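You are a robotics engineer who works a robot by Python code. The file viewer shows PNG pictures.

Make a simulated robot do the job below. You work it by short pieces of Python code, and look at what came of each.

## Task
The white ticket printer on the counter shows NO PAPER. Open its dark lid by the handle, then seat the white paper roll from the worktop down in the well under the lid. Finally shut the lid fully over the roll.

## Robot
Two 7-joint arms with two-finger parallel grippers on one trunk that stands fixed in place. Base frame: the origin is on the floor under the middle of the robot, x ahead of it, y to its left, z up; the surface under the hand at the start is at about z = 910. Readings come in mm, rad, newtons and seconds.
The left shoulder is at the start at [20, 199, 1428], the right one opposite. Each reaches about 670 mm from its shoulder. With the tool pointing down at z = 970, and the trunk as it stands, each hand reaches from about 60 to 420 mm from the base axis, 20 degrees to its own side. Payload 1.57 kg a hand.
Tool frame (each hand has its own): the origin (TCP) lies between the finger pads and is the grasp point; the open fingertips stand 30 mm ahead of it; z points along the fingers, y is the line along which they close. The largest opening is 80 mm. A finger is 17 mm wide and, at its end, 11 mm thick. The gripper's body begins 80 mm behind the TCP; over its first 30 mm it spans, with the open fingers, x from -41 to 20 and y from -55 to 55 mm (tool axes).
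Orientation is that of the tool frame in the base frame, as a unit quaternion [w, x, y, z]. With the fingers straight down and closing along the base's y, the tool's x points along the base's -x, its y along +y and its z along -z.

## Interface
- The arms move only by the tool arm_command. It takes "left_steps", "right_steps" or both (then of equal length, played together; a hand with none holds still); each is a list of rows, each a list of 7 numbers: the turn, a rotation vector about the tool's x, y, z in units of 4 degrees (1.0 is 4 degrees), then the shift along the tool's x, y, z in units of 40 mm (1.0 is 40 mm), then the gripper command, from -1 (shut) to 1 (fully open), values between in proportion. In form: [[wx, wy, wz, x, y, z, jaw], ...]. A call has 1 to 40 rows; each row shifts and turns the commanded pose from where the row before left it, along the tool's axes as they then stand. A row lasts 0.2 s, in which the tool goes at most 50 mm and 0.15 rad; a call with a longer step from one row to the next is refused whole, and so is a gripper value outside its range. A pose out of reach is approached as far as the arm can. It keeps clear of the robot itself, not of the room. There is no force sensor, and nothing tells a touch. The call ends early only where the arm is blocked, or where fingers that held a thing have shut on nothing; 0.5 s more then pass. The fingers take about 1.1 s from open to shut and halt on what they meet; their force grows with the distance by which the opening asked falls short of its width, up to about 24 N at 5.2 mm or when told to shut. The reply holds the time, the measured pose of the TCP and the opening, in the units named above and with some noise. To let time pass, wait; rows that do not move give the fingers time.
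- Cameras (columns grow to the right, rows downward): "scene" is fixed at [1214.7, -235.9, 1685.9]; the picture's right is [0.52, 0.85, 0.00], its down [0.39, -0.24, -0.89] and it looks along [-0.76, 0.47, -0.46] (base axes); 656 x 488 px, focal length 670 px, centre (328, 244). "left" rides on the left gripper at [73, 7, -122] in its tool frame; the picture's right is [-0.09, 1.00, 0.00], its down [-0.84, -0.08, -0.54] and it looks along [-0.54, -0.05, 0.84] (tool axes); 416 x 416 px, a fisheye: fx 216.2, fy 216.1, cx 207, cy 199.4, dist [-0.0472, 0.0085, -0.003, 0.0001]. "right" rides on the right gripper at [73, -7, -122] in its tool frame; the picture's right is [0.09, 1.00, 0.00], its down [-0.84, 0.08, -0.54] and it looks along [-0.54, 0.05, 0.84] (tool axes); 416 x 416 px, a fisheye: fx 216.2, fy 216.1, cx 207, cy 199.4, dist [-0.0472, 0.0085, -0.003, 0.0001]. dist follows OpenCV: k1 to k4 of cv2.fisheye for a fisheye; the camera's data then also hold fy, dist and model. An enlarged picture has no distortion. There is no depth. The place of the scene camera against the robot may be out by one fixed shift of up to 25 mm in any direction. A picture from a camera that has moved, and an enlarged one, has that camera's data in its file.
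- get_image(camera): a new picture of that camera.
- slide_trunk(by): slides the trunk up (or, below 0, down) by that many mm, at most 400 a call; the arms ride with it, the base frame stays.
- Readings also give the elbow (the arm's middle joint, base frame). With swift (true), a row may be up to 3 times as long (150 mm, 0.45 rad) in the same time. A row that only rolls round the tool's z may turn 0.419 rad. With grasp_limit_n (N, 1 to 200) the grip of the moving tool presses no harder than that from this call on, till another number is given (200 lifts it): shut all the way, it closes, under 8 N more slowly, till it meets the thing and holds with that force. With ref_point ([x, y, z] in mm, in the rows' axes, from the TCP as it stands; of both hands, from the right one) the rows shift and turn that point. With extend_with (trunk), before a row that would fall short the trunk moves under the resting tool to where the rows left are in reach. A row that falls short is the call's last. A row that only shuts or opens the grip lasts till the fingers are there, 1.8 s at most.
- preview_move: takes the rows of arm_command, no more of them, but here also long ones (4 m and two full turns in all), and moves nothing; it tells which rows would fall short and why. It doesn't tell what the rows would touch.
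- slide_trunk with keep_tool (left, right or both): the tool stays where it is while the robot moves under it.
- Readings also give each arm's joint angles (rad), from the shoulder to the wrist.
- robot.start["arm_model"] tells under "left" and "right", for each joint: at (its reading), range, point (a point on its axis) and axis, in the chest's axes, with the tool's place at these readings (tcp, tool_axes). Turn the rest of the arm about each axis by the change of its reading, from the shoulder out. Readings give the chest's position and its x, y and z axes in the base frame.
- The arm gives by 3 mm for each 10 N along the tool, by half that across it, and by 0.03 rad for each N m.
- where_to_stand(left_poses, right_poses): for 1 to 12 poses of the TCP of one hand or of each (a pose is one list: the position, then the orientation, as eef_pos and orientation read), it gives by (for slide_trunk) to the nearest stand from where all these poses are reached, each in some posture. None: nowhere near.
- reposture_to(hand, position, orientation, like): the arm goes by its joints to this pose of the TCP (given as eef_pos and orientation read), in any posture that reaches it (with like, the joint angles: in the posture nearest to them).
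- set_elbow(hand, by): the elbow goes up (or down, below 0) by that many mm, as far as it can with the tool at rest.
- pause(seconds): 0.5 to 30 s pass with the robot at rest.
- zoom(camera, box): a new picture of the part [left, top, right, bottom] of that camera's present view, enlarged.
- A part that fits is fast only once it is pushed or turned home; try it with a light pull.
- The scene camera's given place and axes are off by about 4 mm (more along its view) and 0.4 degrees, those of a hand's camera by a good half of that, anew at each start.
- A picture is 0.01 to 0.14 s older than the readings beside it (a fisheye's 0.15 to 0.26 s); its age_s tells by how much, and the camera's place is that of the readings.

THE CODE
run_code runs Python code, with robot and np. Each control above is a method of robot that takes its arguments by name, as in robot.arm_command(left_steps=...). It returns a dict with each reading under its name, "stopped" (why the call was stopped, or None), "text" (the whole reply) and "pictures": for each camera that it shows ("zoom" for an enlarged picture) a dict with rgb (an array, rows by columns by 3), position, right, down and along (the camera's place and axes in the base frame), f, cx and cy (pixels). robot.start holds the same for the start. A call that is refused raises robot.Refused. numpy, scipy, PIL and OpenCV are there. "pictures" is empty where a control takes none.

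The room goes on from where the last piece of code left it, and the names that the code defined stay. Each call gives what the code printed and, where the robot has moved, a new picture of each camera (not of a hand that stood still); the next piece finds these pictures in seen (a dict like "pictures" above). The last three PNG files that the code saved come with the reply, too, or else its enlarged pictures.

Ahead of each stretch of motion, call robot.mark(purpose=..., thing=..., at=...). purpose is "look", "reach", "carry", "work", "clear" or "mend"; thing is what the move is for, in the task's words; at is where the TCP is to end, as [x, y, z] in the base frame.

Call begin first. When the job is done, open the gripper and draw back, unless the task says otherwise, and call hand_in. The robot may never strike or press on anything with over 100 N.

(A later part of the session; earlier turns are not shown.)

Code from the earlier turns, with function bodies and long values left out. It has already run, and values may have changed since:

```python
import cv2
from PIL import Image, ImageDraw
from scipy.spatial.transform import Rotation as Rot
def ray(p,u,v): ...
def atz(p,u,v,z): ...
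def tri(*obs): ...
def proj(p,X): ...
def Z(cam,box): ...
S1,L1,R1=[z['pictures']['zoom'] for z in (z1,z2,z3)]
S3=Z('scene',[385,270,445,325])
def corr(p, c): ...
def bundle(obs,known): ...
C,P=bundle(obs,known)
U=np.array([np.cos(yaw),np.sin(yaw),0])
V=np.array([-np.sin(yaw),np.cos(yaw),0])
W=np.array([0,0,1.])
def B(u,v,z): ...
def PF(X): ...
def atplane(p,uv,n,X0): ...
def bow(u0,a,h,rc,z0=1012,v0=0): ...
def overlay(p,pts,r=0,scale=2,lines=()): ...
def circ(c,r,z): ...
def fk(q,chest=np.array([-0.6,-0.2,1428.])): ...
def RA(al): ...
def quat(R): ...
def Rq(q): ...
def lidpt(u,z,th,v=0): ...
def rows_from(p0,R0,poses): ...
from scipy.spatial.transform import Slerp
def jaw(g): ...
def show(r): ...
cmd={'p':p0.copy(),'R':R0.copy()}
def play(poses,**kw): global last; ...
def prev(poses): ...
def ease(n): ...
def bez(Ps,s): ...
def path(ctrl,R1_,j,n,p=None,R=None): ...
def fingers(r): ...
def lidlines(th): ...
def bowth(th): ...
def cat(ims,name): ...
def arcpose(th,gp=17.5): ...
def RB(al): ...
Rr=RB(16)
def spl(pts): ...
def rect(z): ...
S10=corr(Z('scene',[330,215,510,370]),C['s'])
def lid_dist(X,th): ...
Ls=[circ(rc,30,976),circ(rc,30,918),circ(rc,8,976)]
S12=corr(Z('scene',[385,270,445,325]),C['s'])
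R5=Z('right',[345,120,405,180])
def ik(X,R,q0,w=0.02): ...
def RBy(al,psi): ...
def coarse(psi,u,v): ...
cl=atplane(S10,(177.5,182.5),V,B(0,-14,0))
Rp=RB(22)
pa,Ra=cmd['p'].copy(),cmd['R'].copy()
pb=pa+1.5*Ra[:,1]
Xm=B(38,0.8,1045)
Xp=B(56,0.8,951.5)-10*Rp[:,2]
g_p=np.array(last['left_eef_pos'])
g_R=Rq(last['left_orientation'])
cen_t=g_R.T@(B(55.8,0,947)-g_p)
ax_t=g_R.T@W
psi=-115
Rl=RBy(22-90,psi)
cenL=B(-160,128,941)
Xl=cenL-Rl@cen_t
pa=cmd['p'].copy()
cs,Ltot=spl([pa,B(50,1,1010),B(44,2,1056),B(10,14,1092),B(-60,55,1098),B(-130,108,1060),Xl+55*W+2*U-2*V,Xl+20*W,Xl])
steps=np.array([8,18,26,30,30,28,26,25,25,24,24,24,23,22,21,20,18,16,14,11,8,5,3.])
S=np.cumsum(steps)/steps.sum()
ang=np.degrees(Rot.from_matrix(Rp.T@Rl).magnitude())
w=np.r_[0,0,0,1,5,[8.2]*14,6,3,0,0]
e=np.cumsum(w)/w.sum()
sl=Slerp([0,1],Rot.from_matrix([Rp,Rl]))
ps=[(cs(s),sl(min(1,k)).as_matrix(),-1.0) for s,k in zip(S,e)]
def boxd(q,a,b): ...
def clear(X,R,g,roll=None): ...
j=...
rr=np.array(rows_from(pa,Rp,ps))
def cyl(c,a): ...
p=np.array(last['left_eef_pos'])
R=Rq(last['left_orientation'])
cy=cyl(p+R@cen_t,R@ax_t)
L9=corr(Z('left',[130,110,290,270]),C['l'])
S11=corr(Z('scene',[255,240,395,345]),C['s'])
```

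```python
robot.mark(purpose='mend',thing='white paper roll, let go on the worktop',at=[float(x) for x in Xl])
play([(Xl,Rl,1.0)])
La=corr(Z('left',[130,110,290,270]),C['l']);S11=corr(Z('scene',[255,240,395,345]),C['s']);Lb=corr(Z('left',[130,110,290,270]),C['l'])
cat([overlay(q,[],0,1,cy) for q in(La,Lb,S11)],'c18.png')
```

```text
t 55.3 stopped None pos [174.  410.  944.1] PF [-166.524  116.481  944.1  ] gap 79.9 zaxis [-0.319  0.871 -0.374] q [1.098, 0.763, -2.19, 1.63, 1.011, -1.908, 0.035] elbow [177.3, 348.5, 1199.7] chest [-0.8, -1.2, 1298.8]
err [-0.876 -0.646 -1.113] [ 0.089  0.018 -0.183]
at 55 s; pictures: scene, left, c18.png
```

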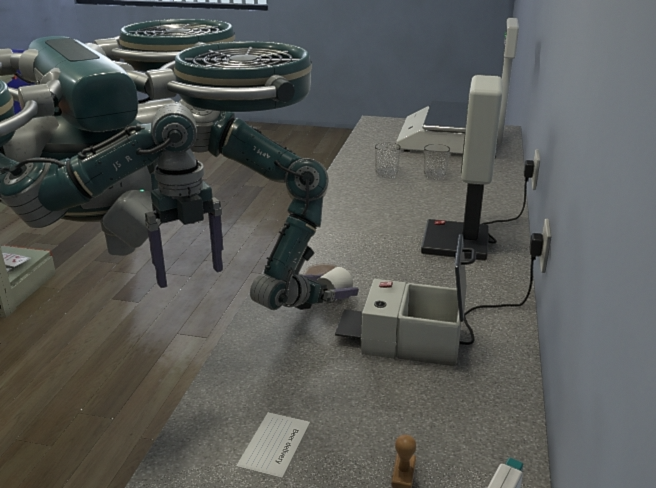

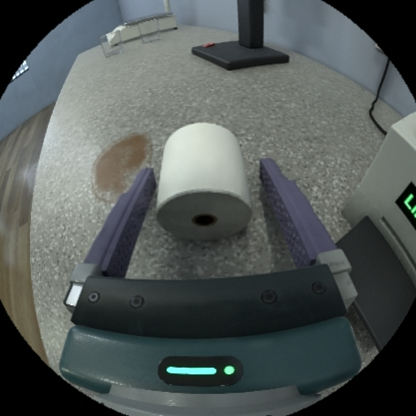

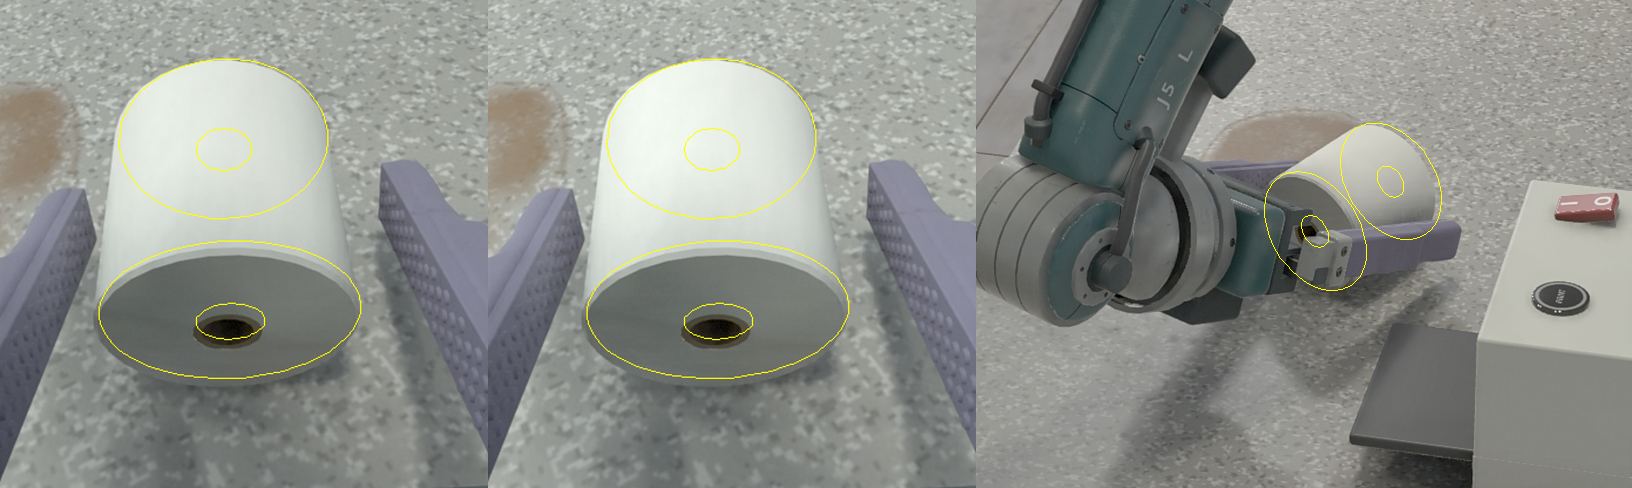

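```python
Lc=corr(Z('left',[130,110,290,270]),C['l'])
def hole(p):
    a=p['rgb'][255:305,150:240].astype(float).mean(2);m=a<0.45*np.median(a[:,:8]);y,x=np.nonzero(m);return np.array([x.mean(),y.mean()])
print(hole(La),hole(Lb),hole(Lc))
cL=B(-162,127.5,940);aL=np.array([0.345,-0.939,0])
Re=RBy(6,-25);Xe=cL-17*Re[:,2];Xep=Xe-52*Re[:,2]
pa=cmd['p'].copy()
w=np.r_[0,2,5,[8.2]*12,5,2];e=np.cumsum(w)/w.sum();print(w.sum(),np.degrees(Rot.from_matrix(Rl.T@Re).magnitude()))
if np.degrees(Rot.from_matrix(Rl.T@Re).magnitude())>w.sum()*1.04: w=np.r_[0,2,5,[8.2]*13,5,2];e=np.cumsum(w)/w.sum()
n=len(w);sl=Slerp([0,1],Rot.from_matrix([Rl,Re]))
zs=np.interp(np.arange(n),[0,1,2,3,4,5,7,n-4,n-1],[953,967,982,995,1004,1010,1015,1016,Xep[2]])
ps=[]
for k,z in zip(e,zs):
    X=pa+(Xep-pa)*k;X[2]=z;ps.append((X,sl(min(1,k)).as_matrix(),1.0))
def rolld(X,R,g):
    pts=[(x,s*(g/2+y),z) for x in(-8.5,8.5) for s in(-1,1) for y in(0,11) for z in(30,15,0,-15,-30,-50)]+[(x,y,z) for x in(-41,20) for y in(-55,0,55) for z in(-80,-110)]
    out=[]
    for q in pts:
        d=X+R@np.array(q)-cL;a=d@aL;out.append(np.hypot(max(0,abs(a)-29),max(0,np.linalg.norm(d-a*aL)-30)))
    return min(out)
dd=[round(rolld(X,R,80),1) for X,R,j in ps];print(dd)
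print([min(clear(X,R,80).values()) for X,R,j in ps])
robot.mark(purpose='mend',thing='white paper roll, gripped anew by its ends',at=[float(x) for x in Xe])
if np.abs(hole(La)-hole(Lc)).max()<0.7 and min(dd)>6 and prev(ps+[(Xe,Re,1)]):
    play(ps)
    L9=corr(Z('left',[130,80,290,240]),C['l']);S11=corr(Z('scene',[270,215,410,320]),C['s'])
    cat([overlay(q,[],0,2,fingers(last)+cyl(cL,aL)) for q in(L9,S11)],'c19.png')
```

```text
[42.588 27.626] [42.825 27.574] [41.877 27.608]
112.39999999999999 111.23421905292741
[np.float64(8.4), np.float64(9.3), np.float64(13.8), np.float64(18.6), np.float64(21.5), np.float64(22.5), np.float64(21.0), np.float64(19.5), np.float64(16.4), np.float64(13.6), np.float64(11.5), np.float64(11.1), np.float64(12.4), np.float64(14.7), np.float64(15.7), np.float64(15.8), np.float64(14.8)]
[23, 36, 47, 52, 53, 59, 62, 62, 61, 61, 62, 63, 66, 69, 69, 69, 67]
at 55 s; pictures: 144_zoom.png
```

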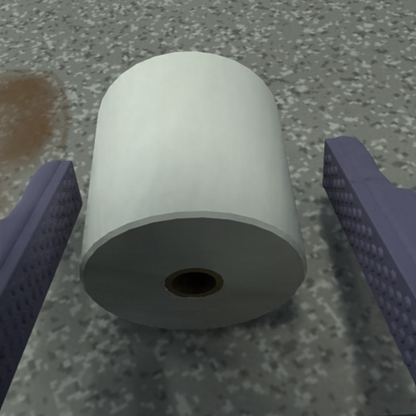

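```python
robot.pause(seconds=0.6)
Ld=corr(Z('left',[130,110,290,270]),C['l'])
def sh(a,b):
    f=lambda p:cv2.GaussianBlur(p['rgb'][250:315,140:250].astype(np.float32).mean(2),(0,0),1.2)
    M=np.eye(2,3,dtype=np.float32);return cv2.findTransformECC(f(a),f(b),M,cv2.MOTION_TRANSLATION)[1][:,2]
print(sh(La,Lb),sh(La,Lc),sh(La,Ld))
```

```text
[ 0.03  -0.001] [0.009 0.001] [-0.187 -0.137]
at 56 s; pictures: scene, 146_zoom.png
```

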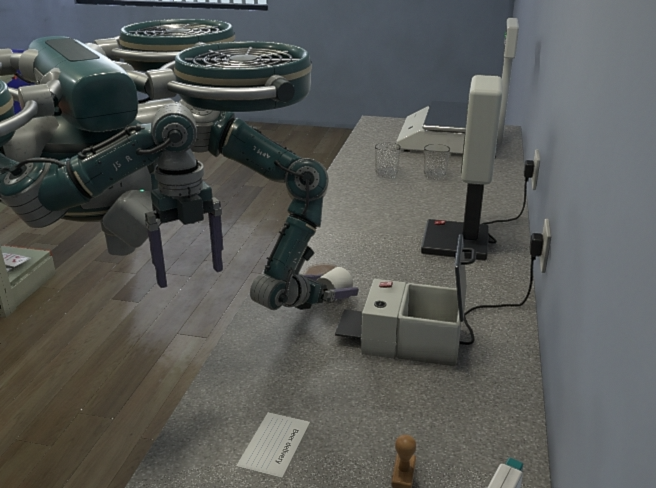

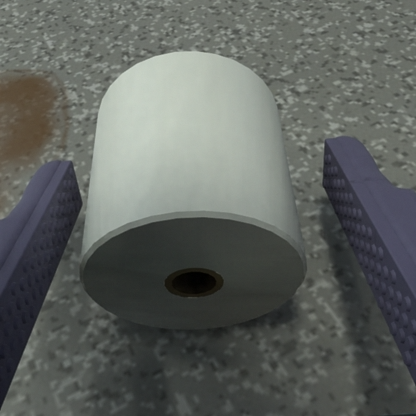

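```python
robot.mark(purpose='mend',thing='white paper roll, gripped anew by its ends',at=[float(x) for x in Xe])
if prev(ps+[(Xe,Re,1)]):
    play(ps)
    L9=corr(Z('left',[130,80,290,240]),C['l']);S11=corr(Z('scene',[270,215,410,320]),C['s'])
    cat([overlay(q,[],0,1,fingers(last)+cyl(cL,aL)).resize((int(q['rgb'].shape[1]*1.6),int(q['rgb'].shape[0]*1.6))) for q in(L9,S11)],'c19.png')
```

```text
every row is in reach
t 59.7 stopped None pos [ 162.6  419.3 1009.6] PF [-168.009  131.118 1009.6  ] gap 79.9 zaxis [ 0.095  0.035 -0.995] q [1.541, 2.044, -1.92, 2.189, 1.302, -1.169, 0.545] elbow [-66.1, 420.7, 1290.3] chest [0.2, 0.7, 1296.4]
err [-0.03   0.777  0.978] [-0.018  0.178  0.058]
at 60 s; pictures: scene, left, c19.png
```

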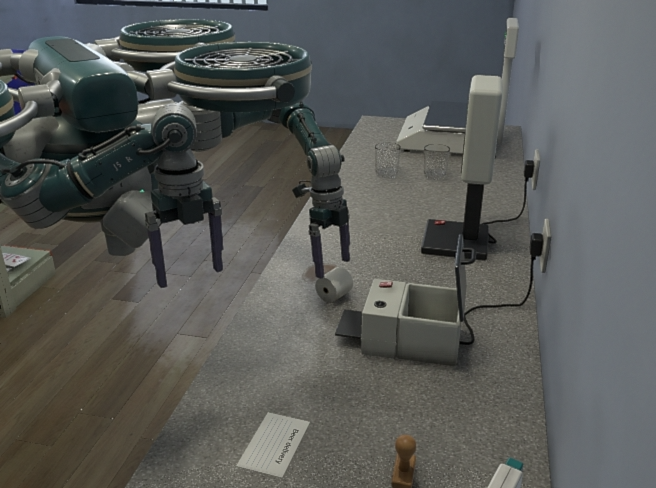

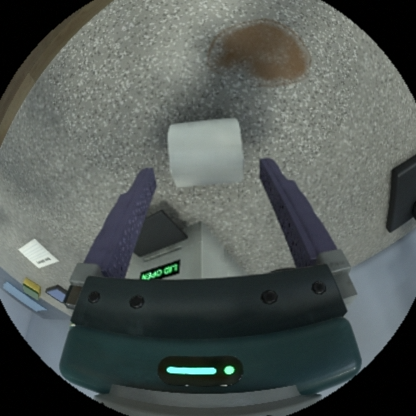

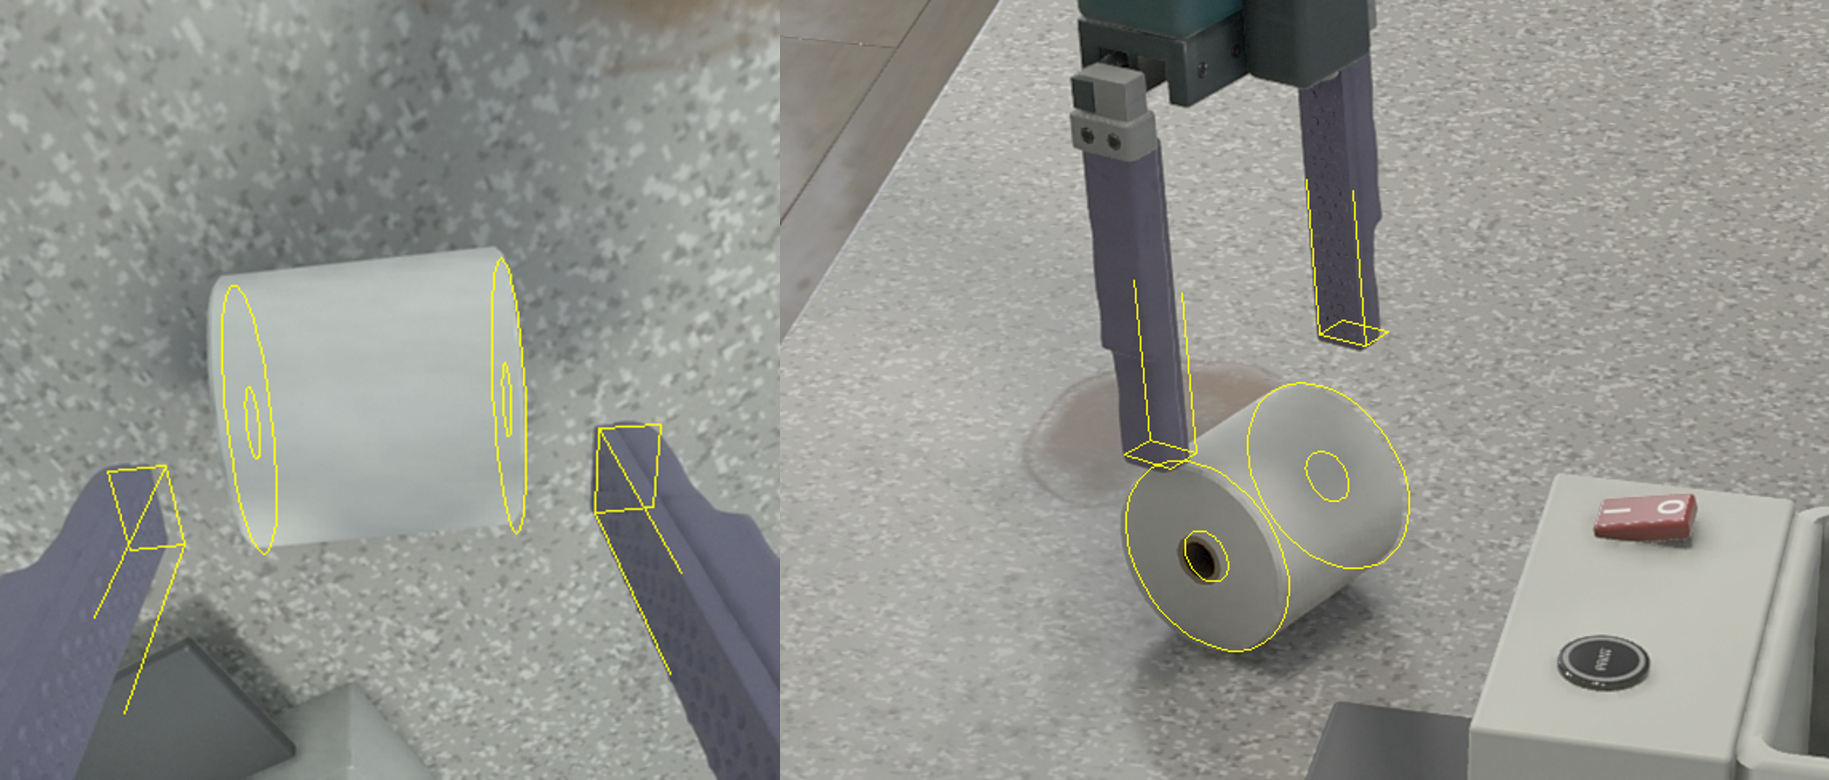

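```python
dx=Re[:,0].copy();dx[2]=0
cL=cL-1.3*Re[:,1]+1.3*dx;Xe=cL-15*Re[:,2]
robot.mark(purpose='mend',thing='white paper roll, gripped anew by its ends',at=[float(x) for x in Xe])
play(path([Xe],Re,1.0,5)+[(Xe,Re,-1.0)],grasp_limit_n=18)
g_p=np.array(last['left_eef_pos']);g_R=Rq(last['left_orientation'])
cen_t=g_R.T@(cL-g_p);cen_t[1]=0;ax_t=np.array([0,1.,0]);print(cen_t)
Xw=B(55.5,0.8,947.5)-Rr@cen_t
ps=path([B(-165,128,1080),B(-120,95,1130),B(48,0.8,1112),B(47,0.8,1064)],Rr,-1.0,15)
cl=[clear(X,R,58,(cen_t,ax_t)) for X,R,j in ps];print([min(c.values()) for c in cl])
robot.mark(purpose='carry',thing='white paper roll',at=[float(x) for x in Xw])
if 54<last['left_finger_gap']<61 and min(min(c.values()) for c in cl)>12 and prev(ps+[(Xw,Rr,-1)]):
    play(ps)
p=np.array(last['left_eef_pos']);R=Rq(last['left_orientation']);cy=cyl(p+R@cen_t,R@ax_t)
L9=corr(Z('left',[100,70,315,285]),C['l']);S11=corr(Z('scene',[330,215,510,365]),C['s'])
cat([overlay(q,[],0,1,fingers(last)+cy).resize((int(q['rgb'].shape[1]*1.6),int(q['rgb'].shape[0]*1.6))) for q in(L9,S11)],'c20.png')
```

```text
t 62.3 stopped None pos [166.7 420.  953.6] PF [-164.615  128.714  953.6  ] gap 59.7 zaxis [ 0.095  0.035 -0.995] q [1.494, 1.895, -2.133, 2.063, 1.189, -0.923, 0.639] elbow [-35.5, 433.8, 1284.7] chest [0.2, 0.7, 1296.4]
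err [-0.464  1.21  -1.318] [-0.018  0.178  0.058]
[-0.203  0.    13.691]
[26, 46, 64, 66, 59, 52, 47, 41, 42, 41, 44, 31, 24, 22, 22]
every row is in reach
t 65.8 stopped None pos [ 407.4  479.  1064.1] PF [  47.305    0.233 1064.1  ] gap 59.7 zaxis [ 0.195  0.197 -0.961] q [1.543, 1.117, -1.679, 1.087, 1.421, -1.246, 0.799] elbow [148.4, 401.2, 1292.9] chest [0.1, 0.6, 1296.7]
err [ 0.617 -0.185  0.1  ] [-0.059 -0.074  0.009]
at 66 s; pictures: scene, left, c20.png
```

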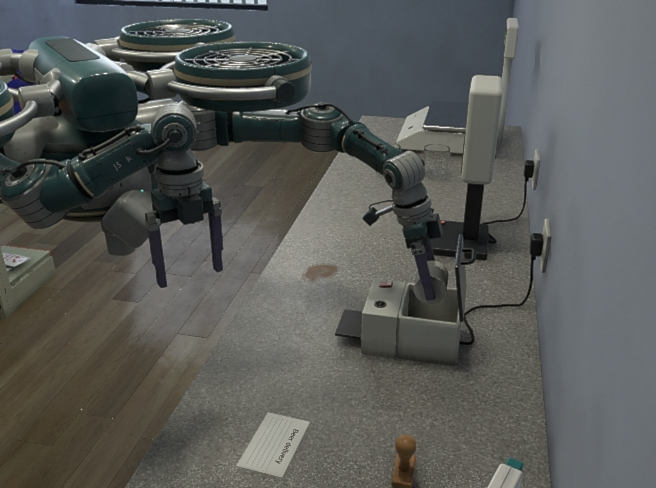

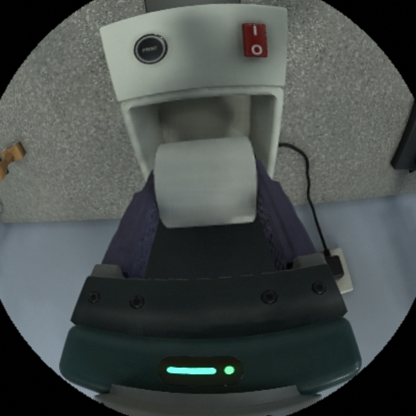

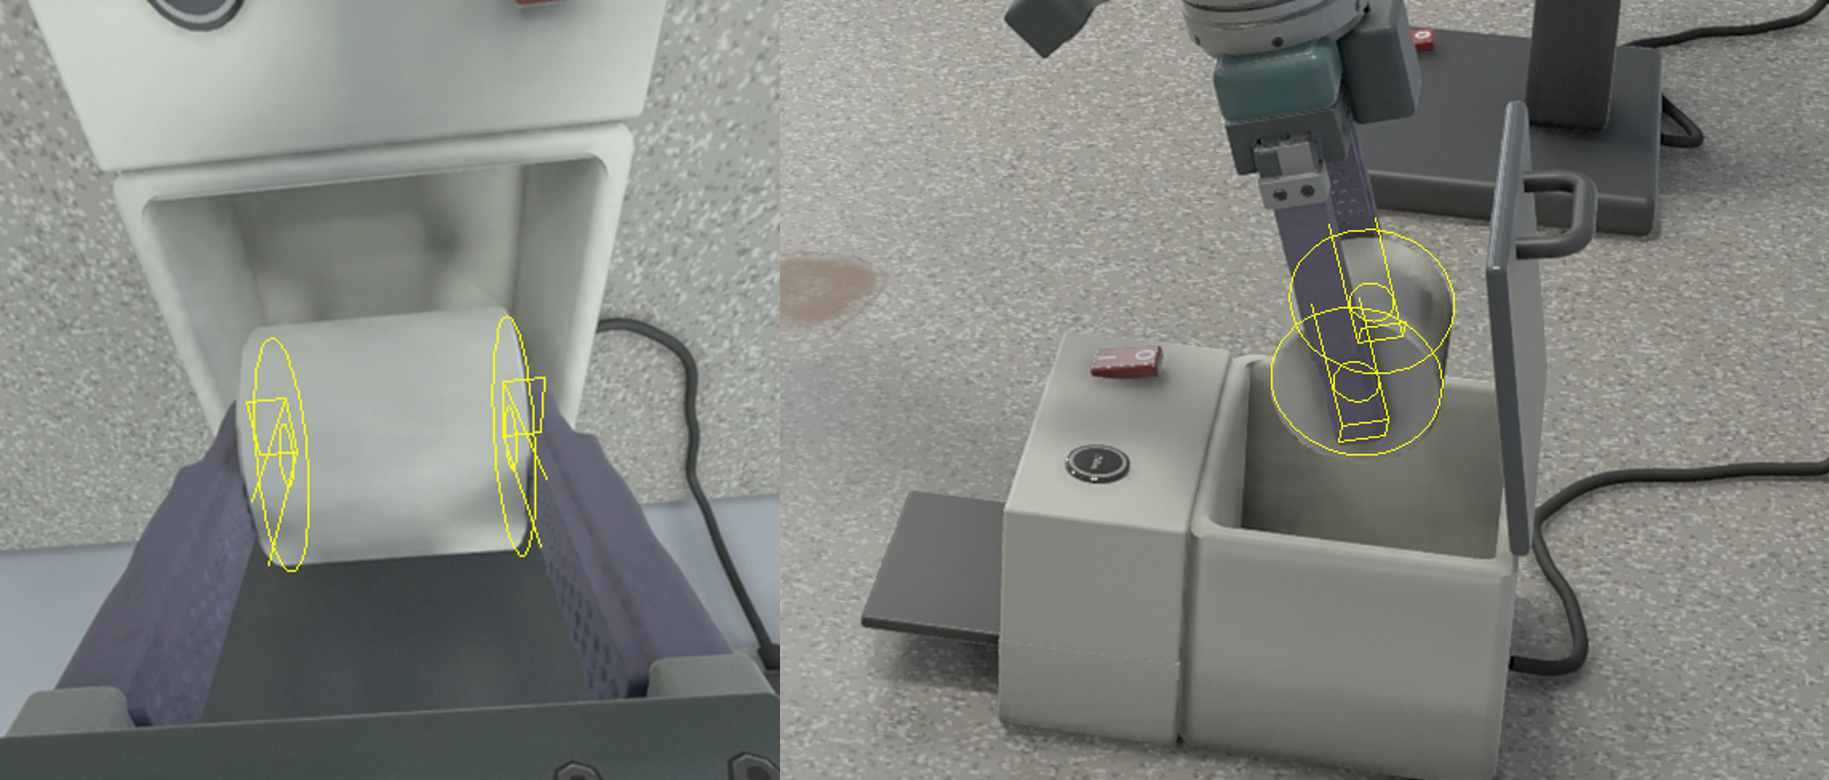

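```python
Xw[2]=960.2
robot.mark(purpose='carry',thing='white paper roll',at=[float(x) for x in Xw])
pa=cmd['p'].copy();steps=np.array([7,14,19,20,17,12,8,4.5,2.5]);S=np.cumsum(steps)/steps.sum()
play([(pa+(Xw-pa)*s,Rr,-1.0) for s in S])
assert last['stopped'] is None and abs(last['left_eef_pos'][2]-960.2)<3
pa=cmd['p'].copy()
Rh=RA(25.8);Xh=lidpt(13,1034,81.3)-20.5*Rh[:,2]+0.8*Rh[:,1]+0.5*V;Xhp=Xh-30*Rh[:,2]+0.7*Rh[:,1]
cs,Ltot=spl([pa,B(47,0.8,1005),B(39,0.8,1060),B(36,0.8,1120),B(52,0.5,1163),B(80,0.5,1175),Xh-38*Rh[:,2]-2*U,Xhp])
steps=np.array([10,18,22,23,23,22,21,20,19,18,17,15,13,10,7,4.]);S=np.cumsum(steps)/steps.sum()
e=np.r_[0,0,0,np.cumsum([3,6.5,8.2,8.3,8.3,8.3,8.3,8.3,8.3,8.3,7.5,4.7,2])/90]
sl=Slerp([0,1],Rot.from_matrix([Rr,Rh]))
ps=[(cs(s),sl(min(1,k)).as_matrix(),jaw(70 if i<4 else 14)) for i,(s,k) in enumerate(zip(S,e))]
robot.mark(purpose='clear',thing='white paper roll',at=[float(x) for x in ps[3][0]])
play([(pa,Rr,jaw(70))])
if last['left_finger_gap']>67 and prev(ps+[(Xh,Rh,jaw(14))]):
    robot.mark(purpose='reach',thing='handle of the dark lid',at=[float(x) for x in Xh])
    play(ps)
cy=cyl(B(55.5,0,947),V)
L9=corr(Z('left',[50,70,250,270]),C['l']);S11=corr(Z('scene',[360,215,510,365]),C['s'])
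cat([overlay(p,bowth(81.3),4,2,fingers(last)+cy) for p in(L9,S11)],'c21.png')
```

```text
t 67.9 stopped None pos [409.6 482.1 961.8] PF [ 51.053   0.869 961.8  ] gap 59.7 zaxis [ 0.194  0.193 -0.962] q [1.239, 0.951, -1.653, 0.791, 1.492, -0.963, 0.705] elbow [171.9, 381.2, 1243.2] chest [0.2, 0.9, 1296.9]
err [-0.387 -0.289  1.6  ] [ 0.071  0.115 -0.268]
t 69.0 stopped None pos [410.2 481.6 959.4] PF [ 51.124   0.092 959.4  ] gap 69.6 zaxis [ 0.194  0.193 -0.962] q [1.234, 0.946, -1.651, 0.778, 1.496, -0.96, 0.698] elbow [170.3, 377.4, 1241.0] chest [0.2, 0.7, 1296.7]
err [ 0.213 -0.789 -0.8  ] [ 0.071  0.115 -0.268]
every row is in reach
t 72.5 stopped None pos [ 445.9  517.6 1157.4] PF [ 101.823    0.304 1157.4  ] gap 13.6 zaxis [ 0.304  0.311 -0.9  ] q [1.658, 0.988, -1.464, 0.799, 1.227, -1.361, -0.974] elbow [172.4, 382.0, 1311.3] chest [0.3, 1.4, 1298.5]
err [ 0.044 -0.234 -0.35 ] [0.014 0.278 0.086]
at 73 s; pictures: scene, left
```

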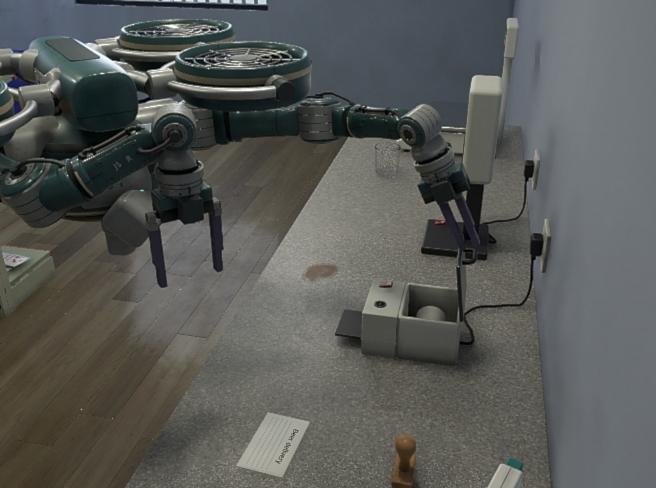

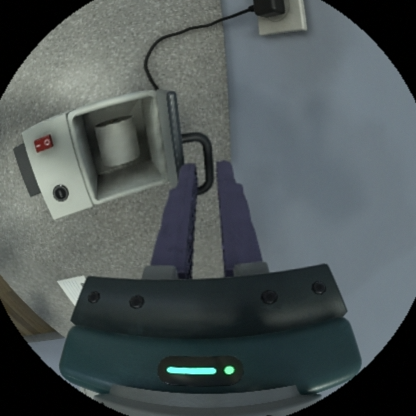

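View /workdir/runs/start0/c21.png

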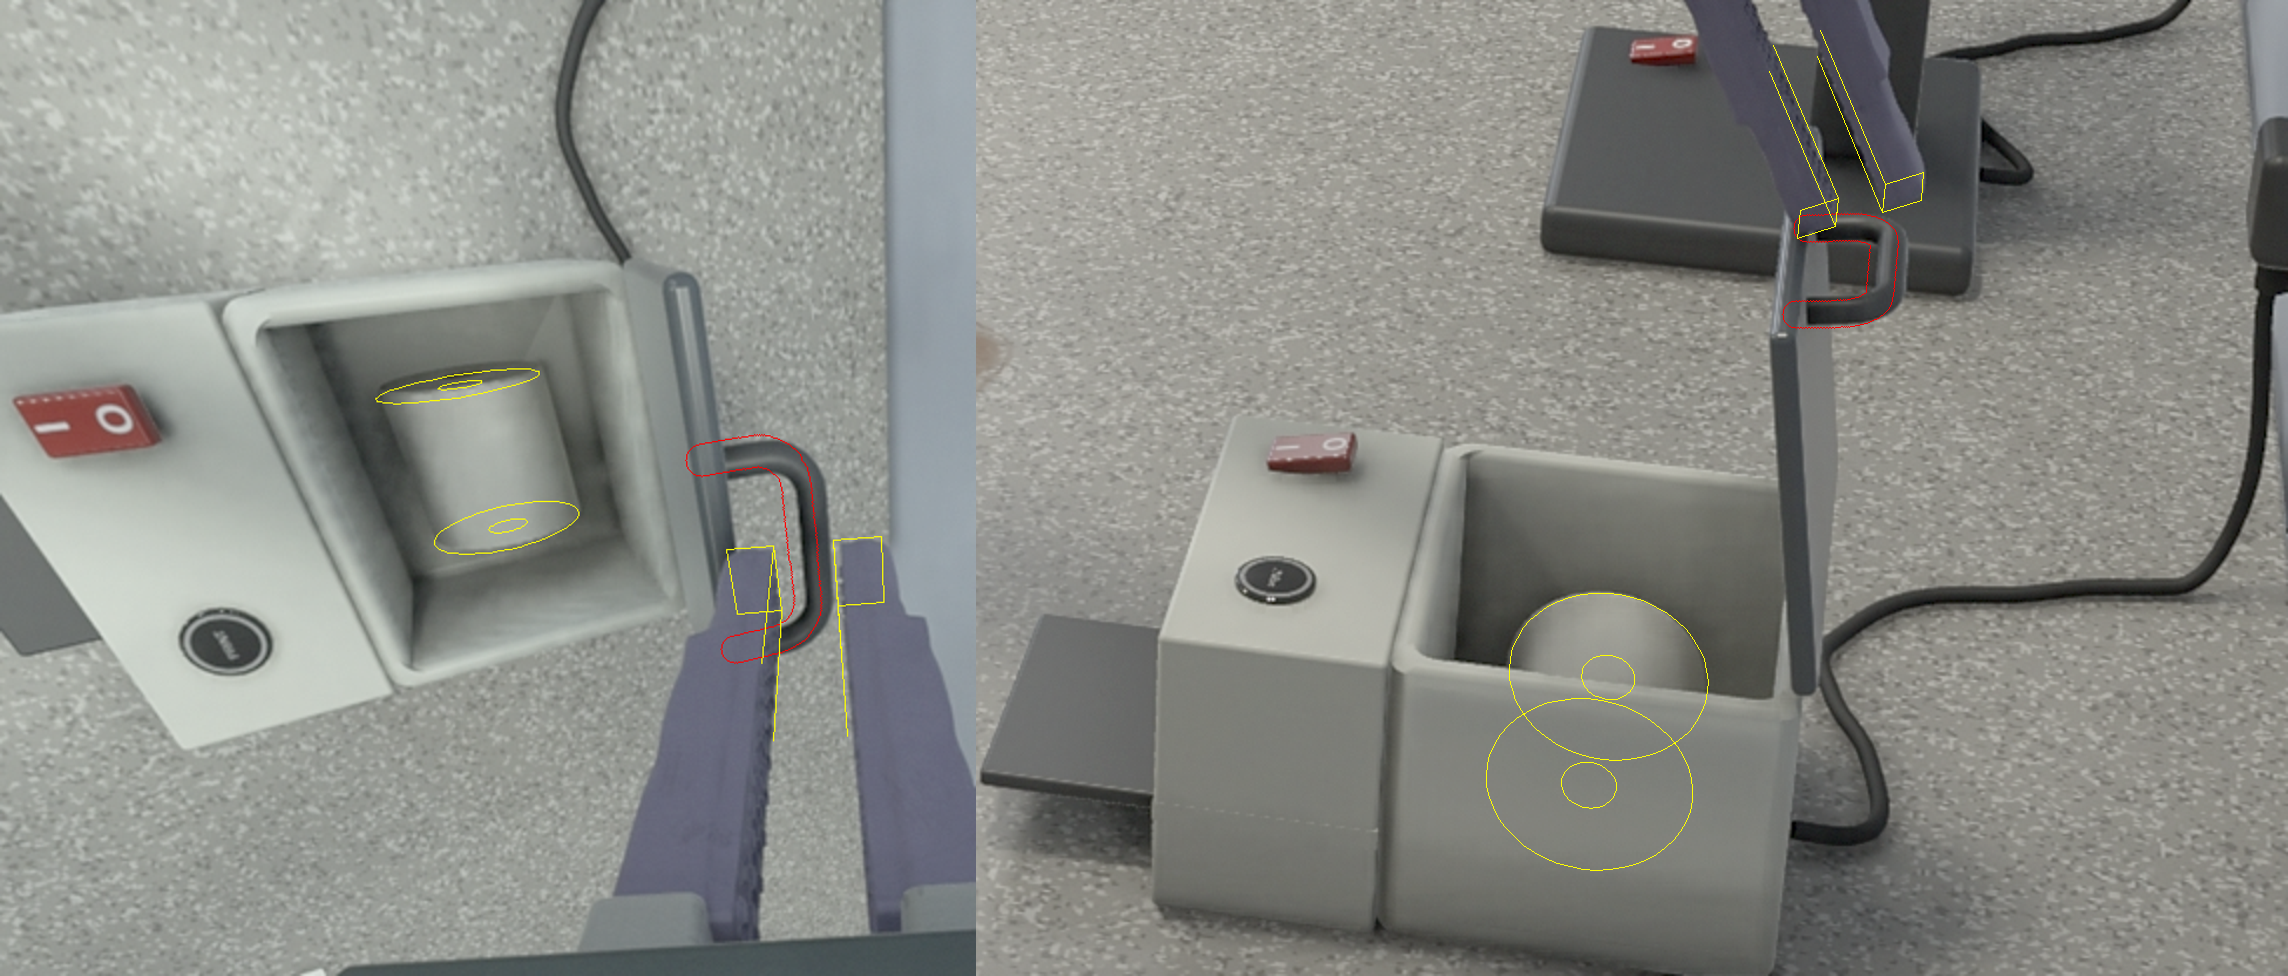

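```python
Rh=RA(26.2);Xh=lidpt(13,1034,82.5)-20.5*Rh[:,2]+1.0*Rh[:,1]+0.5*V
robot.mark(purpose='reach',thing='handle of the dark lid',at=[float(x) for x in Xh])
ps=path([Xh-24*Rh[:,2],Xh],Rh,jaw(14),4)+[(Xh,Rh,-1.0)]
if prev(ps): play(ps,grasp_limit_n=14)
assert 6.5<last['left_finger_gap']<9
ps=[]
for s in ease(16):
    X,R,j=arcpose(82.7*(1-s),20.5-1.0*s);ps.append((X+0.5*V,R,j))
X,R,j=arcpose(0,17.5);ps.append((X+0.5*V,R,j))
robot.mark(purpose='work',thing='dark lid, shut over the roll',at=[float(x) for x in ps[-1][0]])
if prev(ps): play(ps)
S12=corr(Z('scene',[385,270,445,325]),C['s']);R5=Z('right',[345,120,405,180])
cat([overlay(S3,[],0,1),overlay(S12,[],0,1,lidlines(0)),overlay(R5,[],0,1).rotate(147,Image.BICUBIC)],'c22.png')
```

```text
every row is in reach
t 74.4 stopped stopped in row 5 (left hand): the arm was blocked; the commanded pose is now the measured one pos [ 456.2  529.7 1158.8] PF [ 117.662    1.577 1158.8  ] gap 9.4 zaxis [ 0.326  0.321 -0.889] q [1.649, 0.909, -1.44, 0.616, 1.222, -1.302, -1.077] elbow [185.3, 373.8, 1315.5] chest [0.4, 1.7, 1298.3]
err [ 0.004  1.527 28.557] [-1.021 -0.174  0.226]
Traceback (most recent call last):
  File "code41", line 6, in <module>
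    assert 6.5<last['left_finger_gap']<9
           ^^^^^^^^^^^^^^^^^^^^^^^^^^^^^
AssertionError
at 74 s; pictures: scene, left
```

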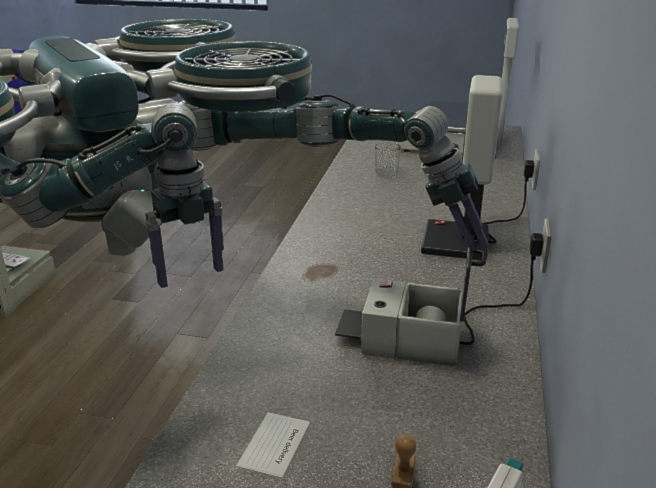

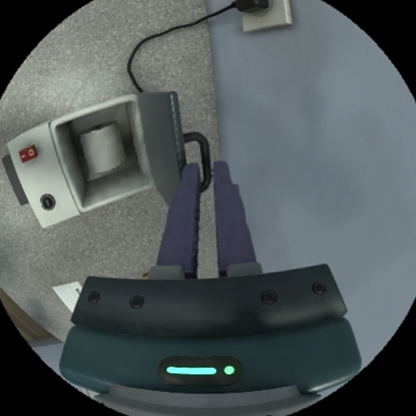

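```python
print(last['text'])
cmd['p']=np.array(last['left_eef_pos']);cmd['R']=Rq(last['left_orientation'])
L9=corr(Z('left',[130,80,270,220]),C['l']);S11=corr(Z('scene',[425,215,515,290]),C['s']);S13=corr(Z('scene',[320,250,490,380]),C['s'])
cat([overlay(p,bowth(90),4,2,fingers(last)) for p in(L9,S11)],'c23.png')
cat([overlay(p,[],0,1) for p in(S1,S13)],'c24.png')
```

```text
time_s: 74.4
left_eef_pos: [456.2, 529.7, 1158.8]
left_orientation: [0.091, 0.374, 0.897, 0.217]
left_finger_gap: 9.4
left_joint angles: [1.649, 0.909, -1.44, 0.616, 1.222, -1.302, -1.077]
left_elbow: [185.3, 373.8, 1315.5]
right_eef_pos: [345.8, 42.1, 1193.1]
right_orientation: [0.001, 0.0, 1.0, 0.0]
right_finger_gap: 80.1
right_joint angles: [1.58, -0.155, -1.068, 1.114, 1.34, -2.021, 1.218]
right_elbow: [252.8, -142.1, 1313.5]
left joints allow a turn about the tool's z of: [1.92, -4.014]
trunk travel left (down, up): [-674.0, 566.0]
chest position: [0.4, 1.7, 1298.3]
chest axes: [[1.0, 0.0, 0.0006], [0.0, 1.0, 0.0009], [-0.0006, -0.0009, 1.0]]
stopped in row 5 (left hand): the arm was blocked; the commanded pose is now the measured one
at 74 s; pictures: c24.png
```

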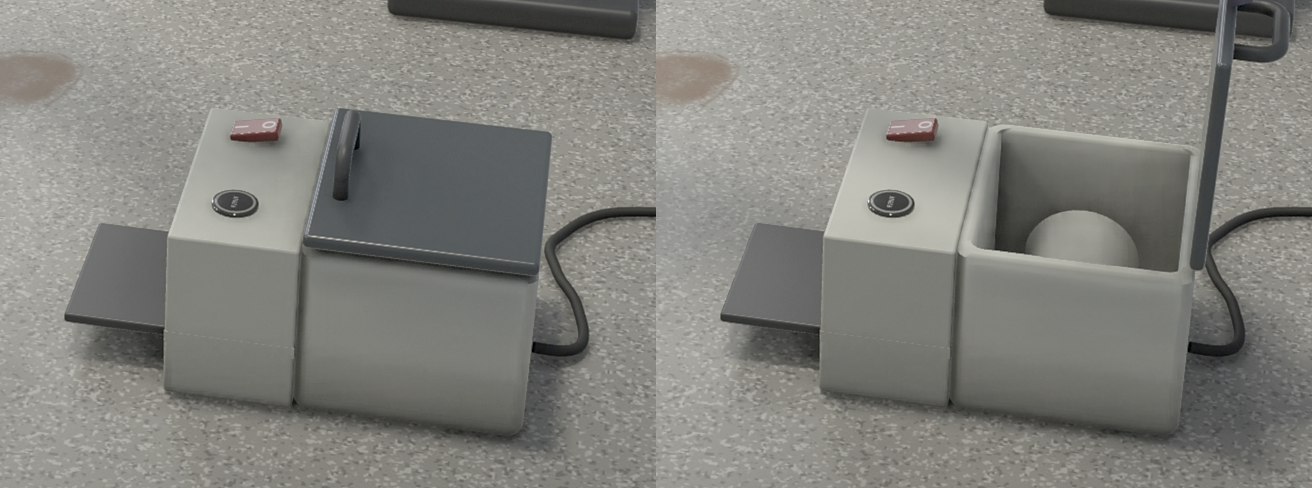

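View /workdir/runs/start0/c23.png

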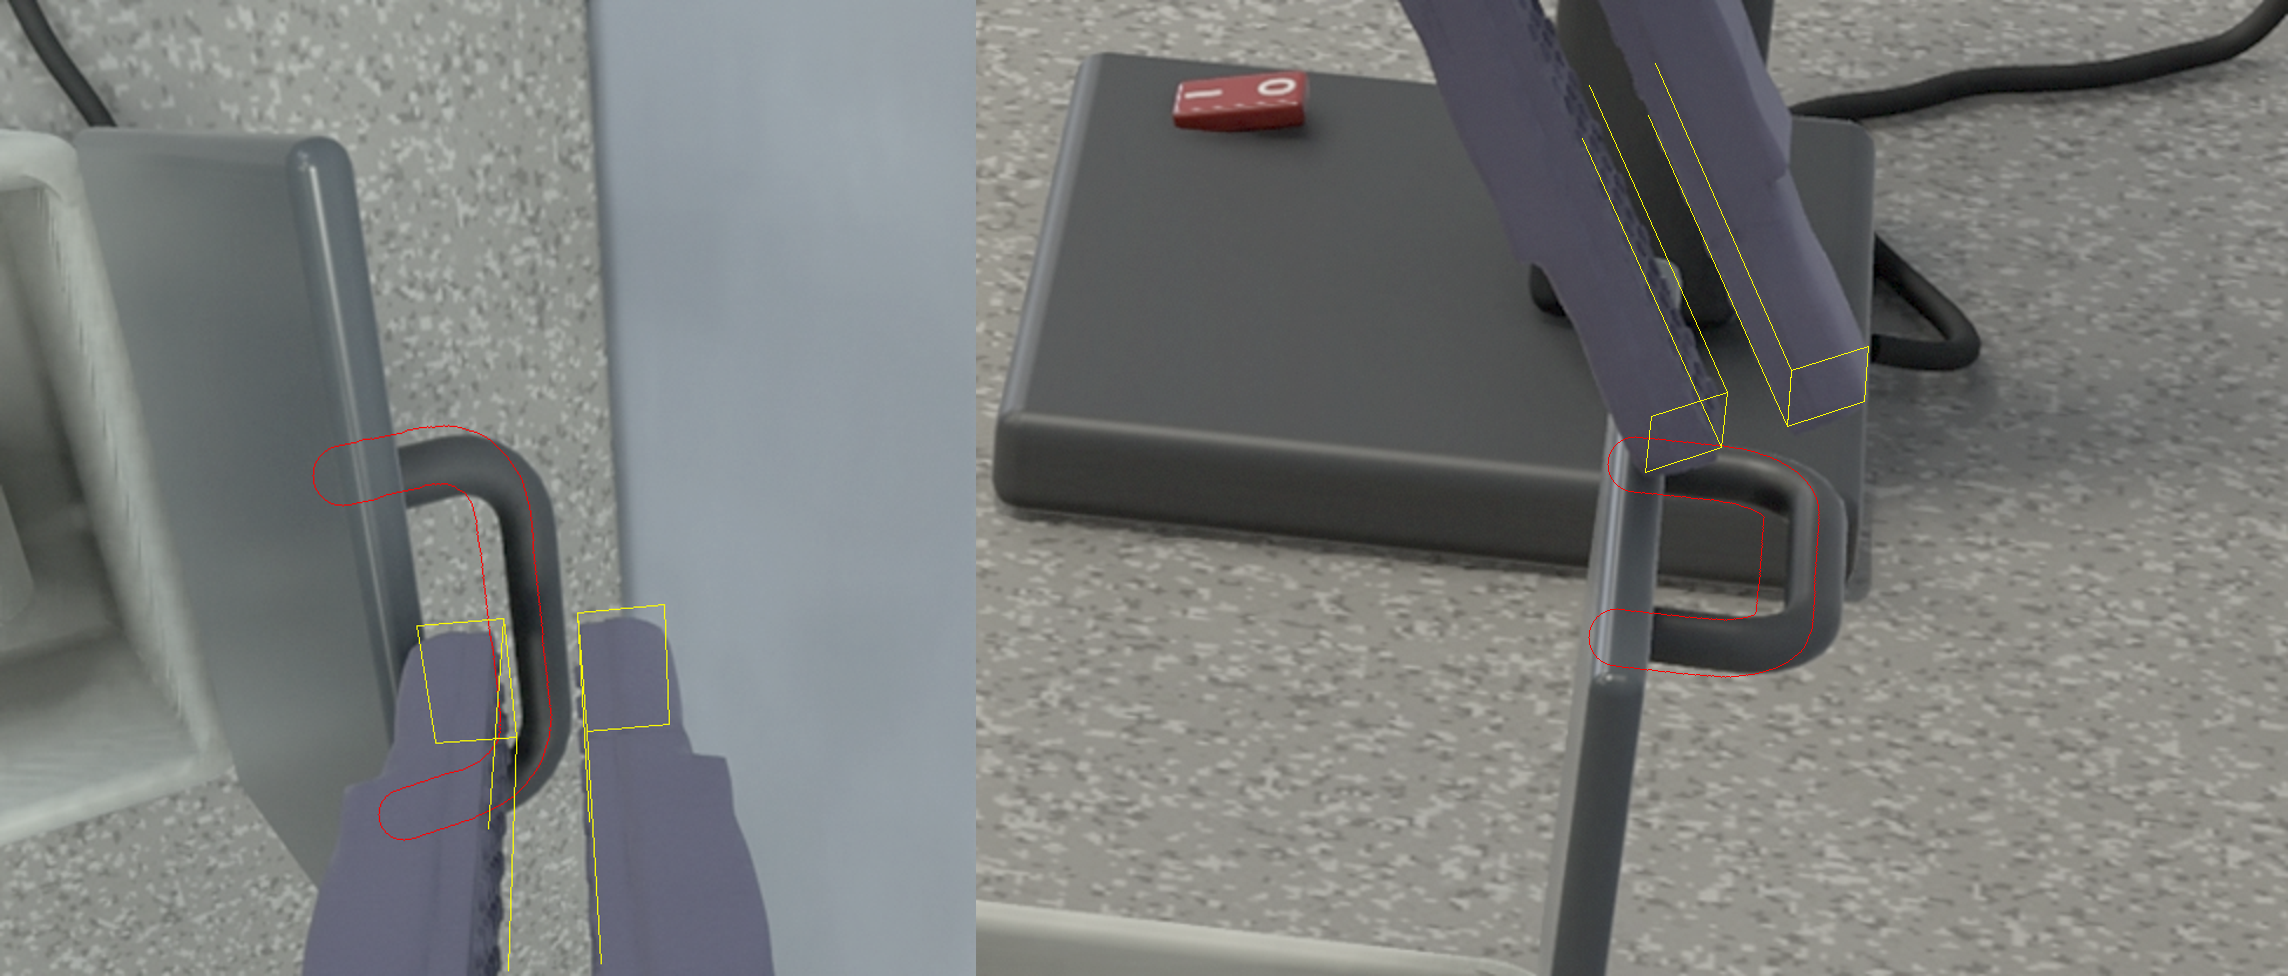

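```python
def bycorner(u,z,al,g=17):
    R=RA(al);return (B(u,0.5,z)-30*R[:,2]+(g/2+12)*R[:,1],R,jaw(g))
ps=[bycorner(113.5,1128,28),bycorner(119,1132,30.5),bycorner(126,1131,32.5),bycorner(131,1124,33),bycorner(133,1117,33),bycorner(133,1114,33)]
for X,R,j in ps: print(PF(X))
robot.mark(purpose='mend',thing='handle of the dark lid',at=[float(x) for x in ps[-1][0]])
if prev(ps): play(ps)
L9=corr(Z('left',[130,80,270,220]),C['l']);S11=corr(Z('scene',[425,215,515,290]),C['s'])
cat([overlay(p,bowth(92.3),4,2,fingers(last)) for p in(L9,S11)],'c25.png')
```

```text
[ 117.516    0.5   1164.113]
[ 121.437    0.5   1168.253]
[ 127.171    0.5   1167.316]
[ 131.854    0.5   1160.325]
[ 133.854    0.5   1153.325]
[ 133.854    0.5   1150.325]
every row is in reach
t 76.0 stopped None pos [ 468.9  538.2 1149.2] PF [ 132.653   -1.393 1149.2  ] gap 16.5 zaxis [ 0.381  0.381 -0.842] q [1.595, 0.934, -1.443, 0.674, 1.169, -1.182, -1.005] elbow [182.4, 378.4, 1304.8] chest [0.1, 1.1, 1298.4]
err [ 0.49  -2.188 -1.125] [ 0.397 -0.031 -0.165]
at 76 s; pictures: scene, left
```

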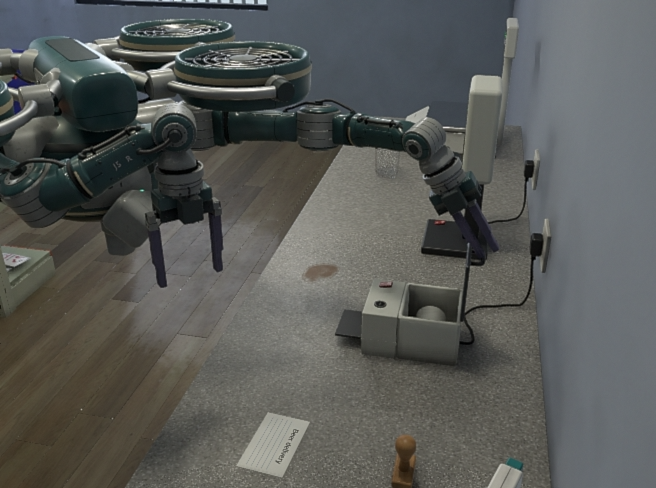

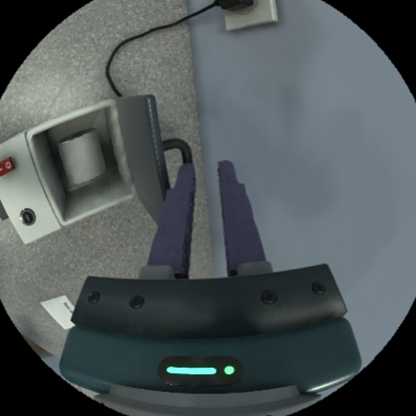

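View /workdir/runs/start0/c25.png

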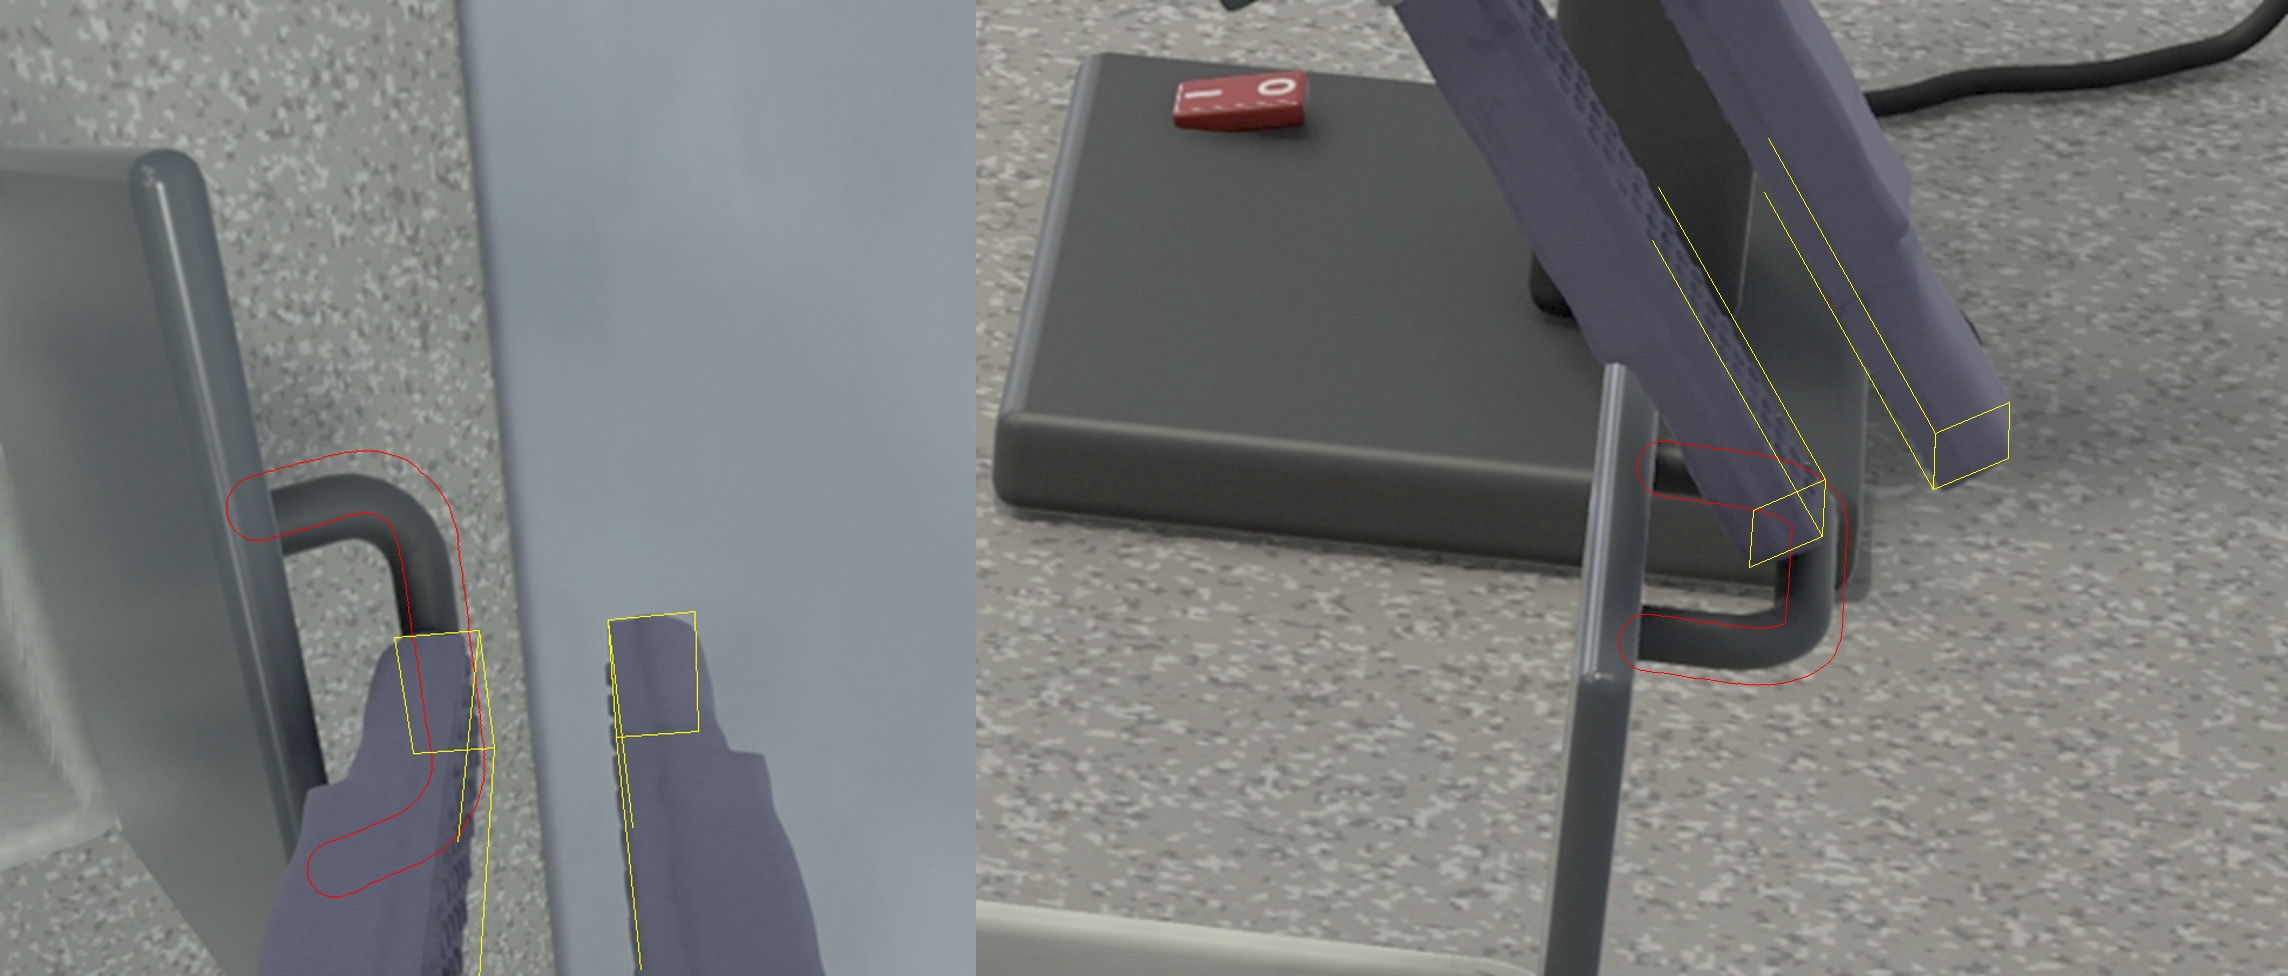

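```python
ps=[]
for th,al,gp in [(92.5,32.5,41),(90,31,41),(86.5,29,40),(82.5,27,39),(78.5,25,37),(74.5,23.5,32),(71,22.3,26.5),(68.5,21.7,22.5),(67,21.3,20.5)]:
    R=RA(al);L=25.6*np.sin(np.radians(149.4-th-al));off=20.5-L
    ps.append((lidpt(13,1034,th,0.8)-gp*R[:,2]+off*R[:,1],R,jaw(17)));print(PF(ps[-1][0]),round(off,1))
robot.mark(purpose='work',thing='dark lid, shut over the roll',at=[float(x) for x in arcpose(0)[0]])
if prev(ps): play(ps)
L9=corr(Z('left',[130,80,270,220]),C['l']);S11=corr(Z('scene',[415,215,505,290]),C['s'])
cat([overlay(p,bowth(67),4,1,fingers(last)) for p in(L9,S11)],'c26.png')
```

```text
[ 128.679    0.8   1147.726] 9.9
[ 124.019    0.8   1148.431] 8.3
[ 117.898    0.8   1148.341] 6.2
[ 110.662    0.8   1148.009] 4.1
[ 103.842    0.8   1146.404] 2.1
[  98.059    0.8   1141.587] 0.5
[  93.333    0.8   1135.925] -0.7
[  89.907    0.8   1131.559] -1.5
[  87.712    0.8   1129.224] -1.9
every row is in reach
t 78.3 stopped None pos [ 435.3  506.  1127.3] PF [  86.126   -0.403 1127.3  ] gap 16.5 zaxis [ 0.252  0.26  -0.932] q [1.567, 1.007, -1.419, 0.838, 1.253, -1.381, -0.948] elbow [169.6, 387.4, 1300.2] chest [0.1, 1.1, 1298.4]
err [-0.271 -1.972 -1.924] [ 0.102  0.324 -0.103]
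at 78 s; pictures: scene, left, c26.png
```

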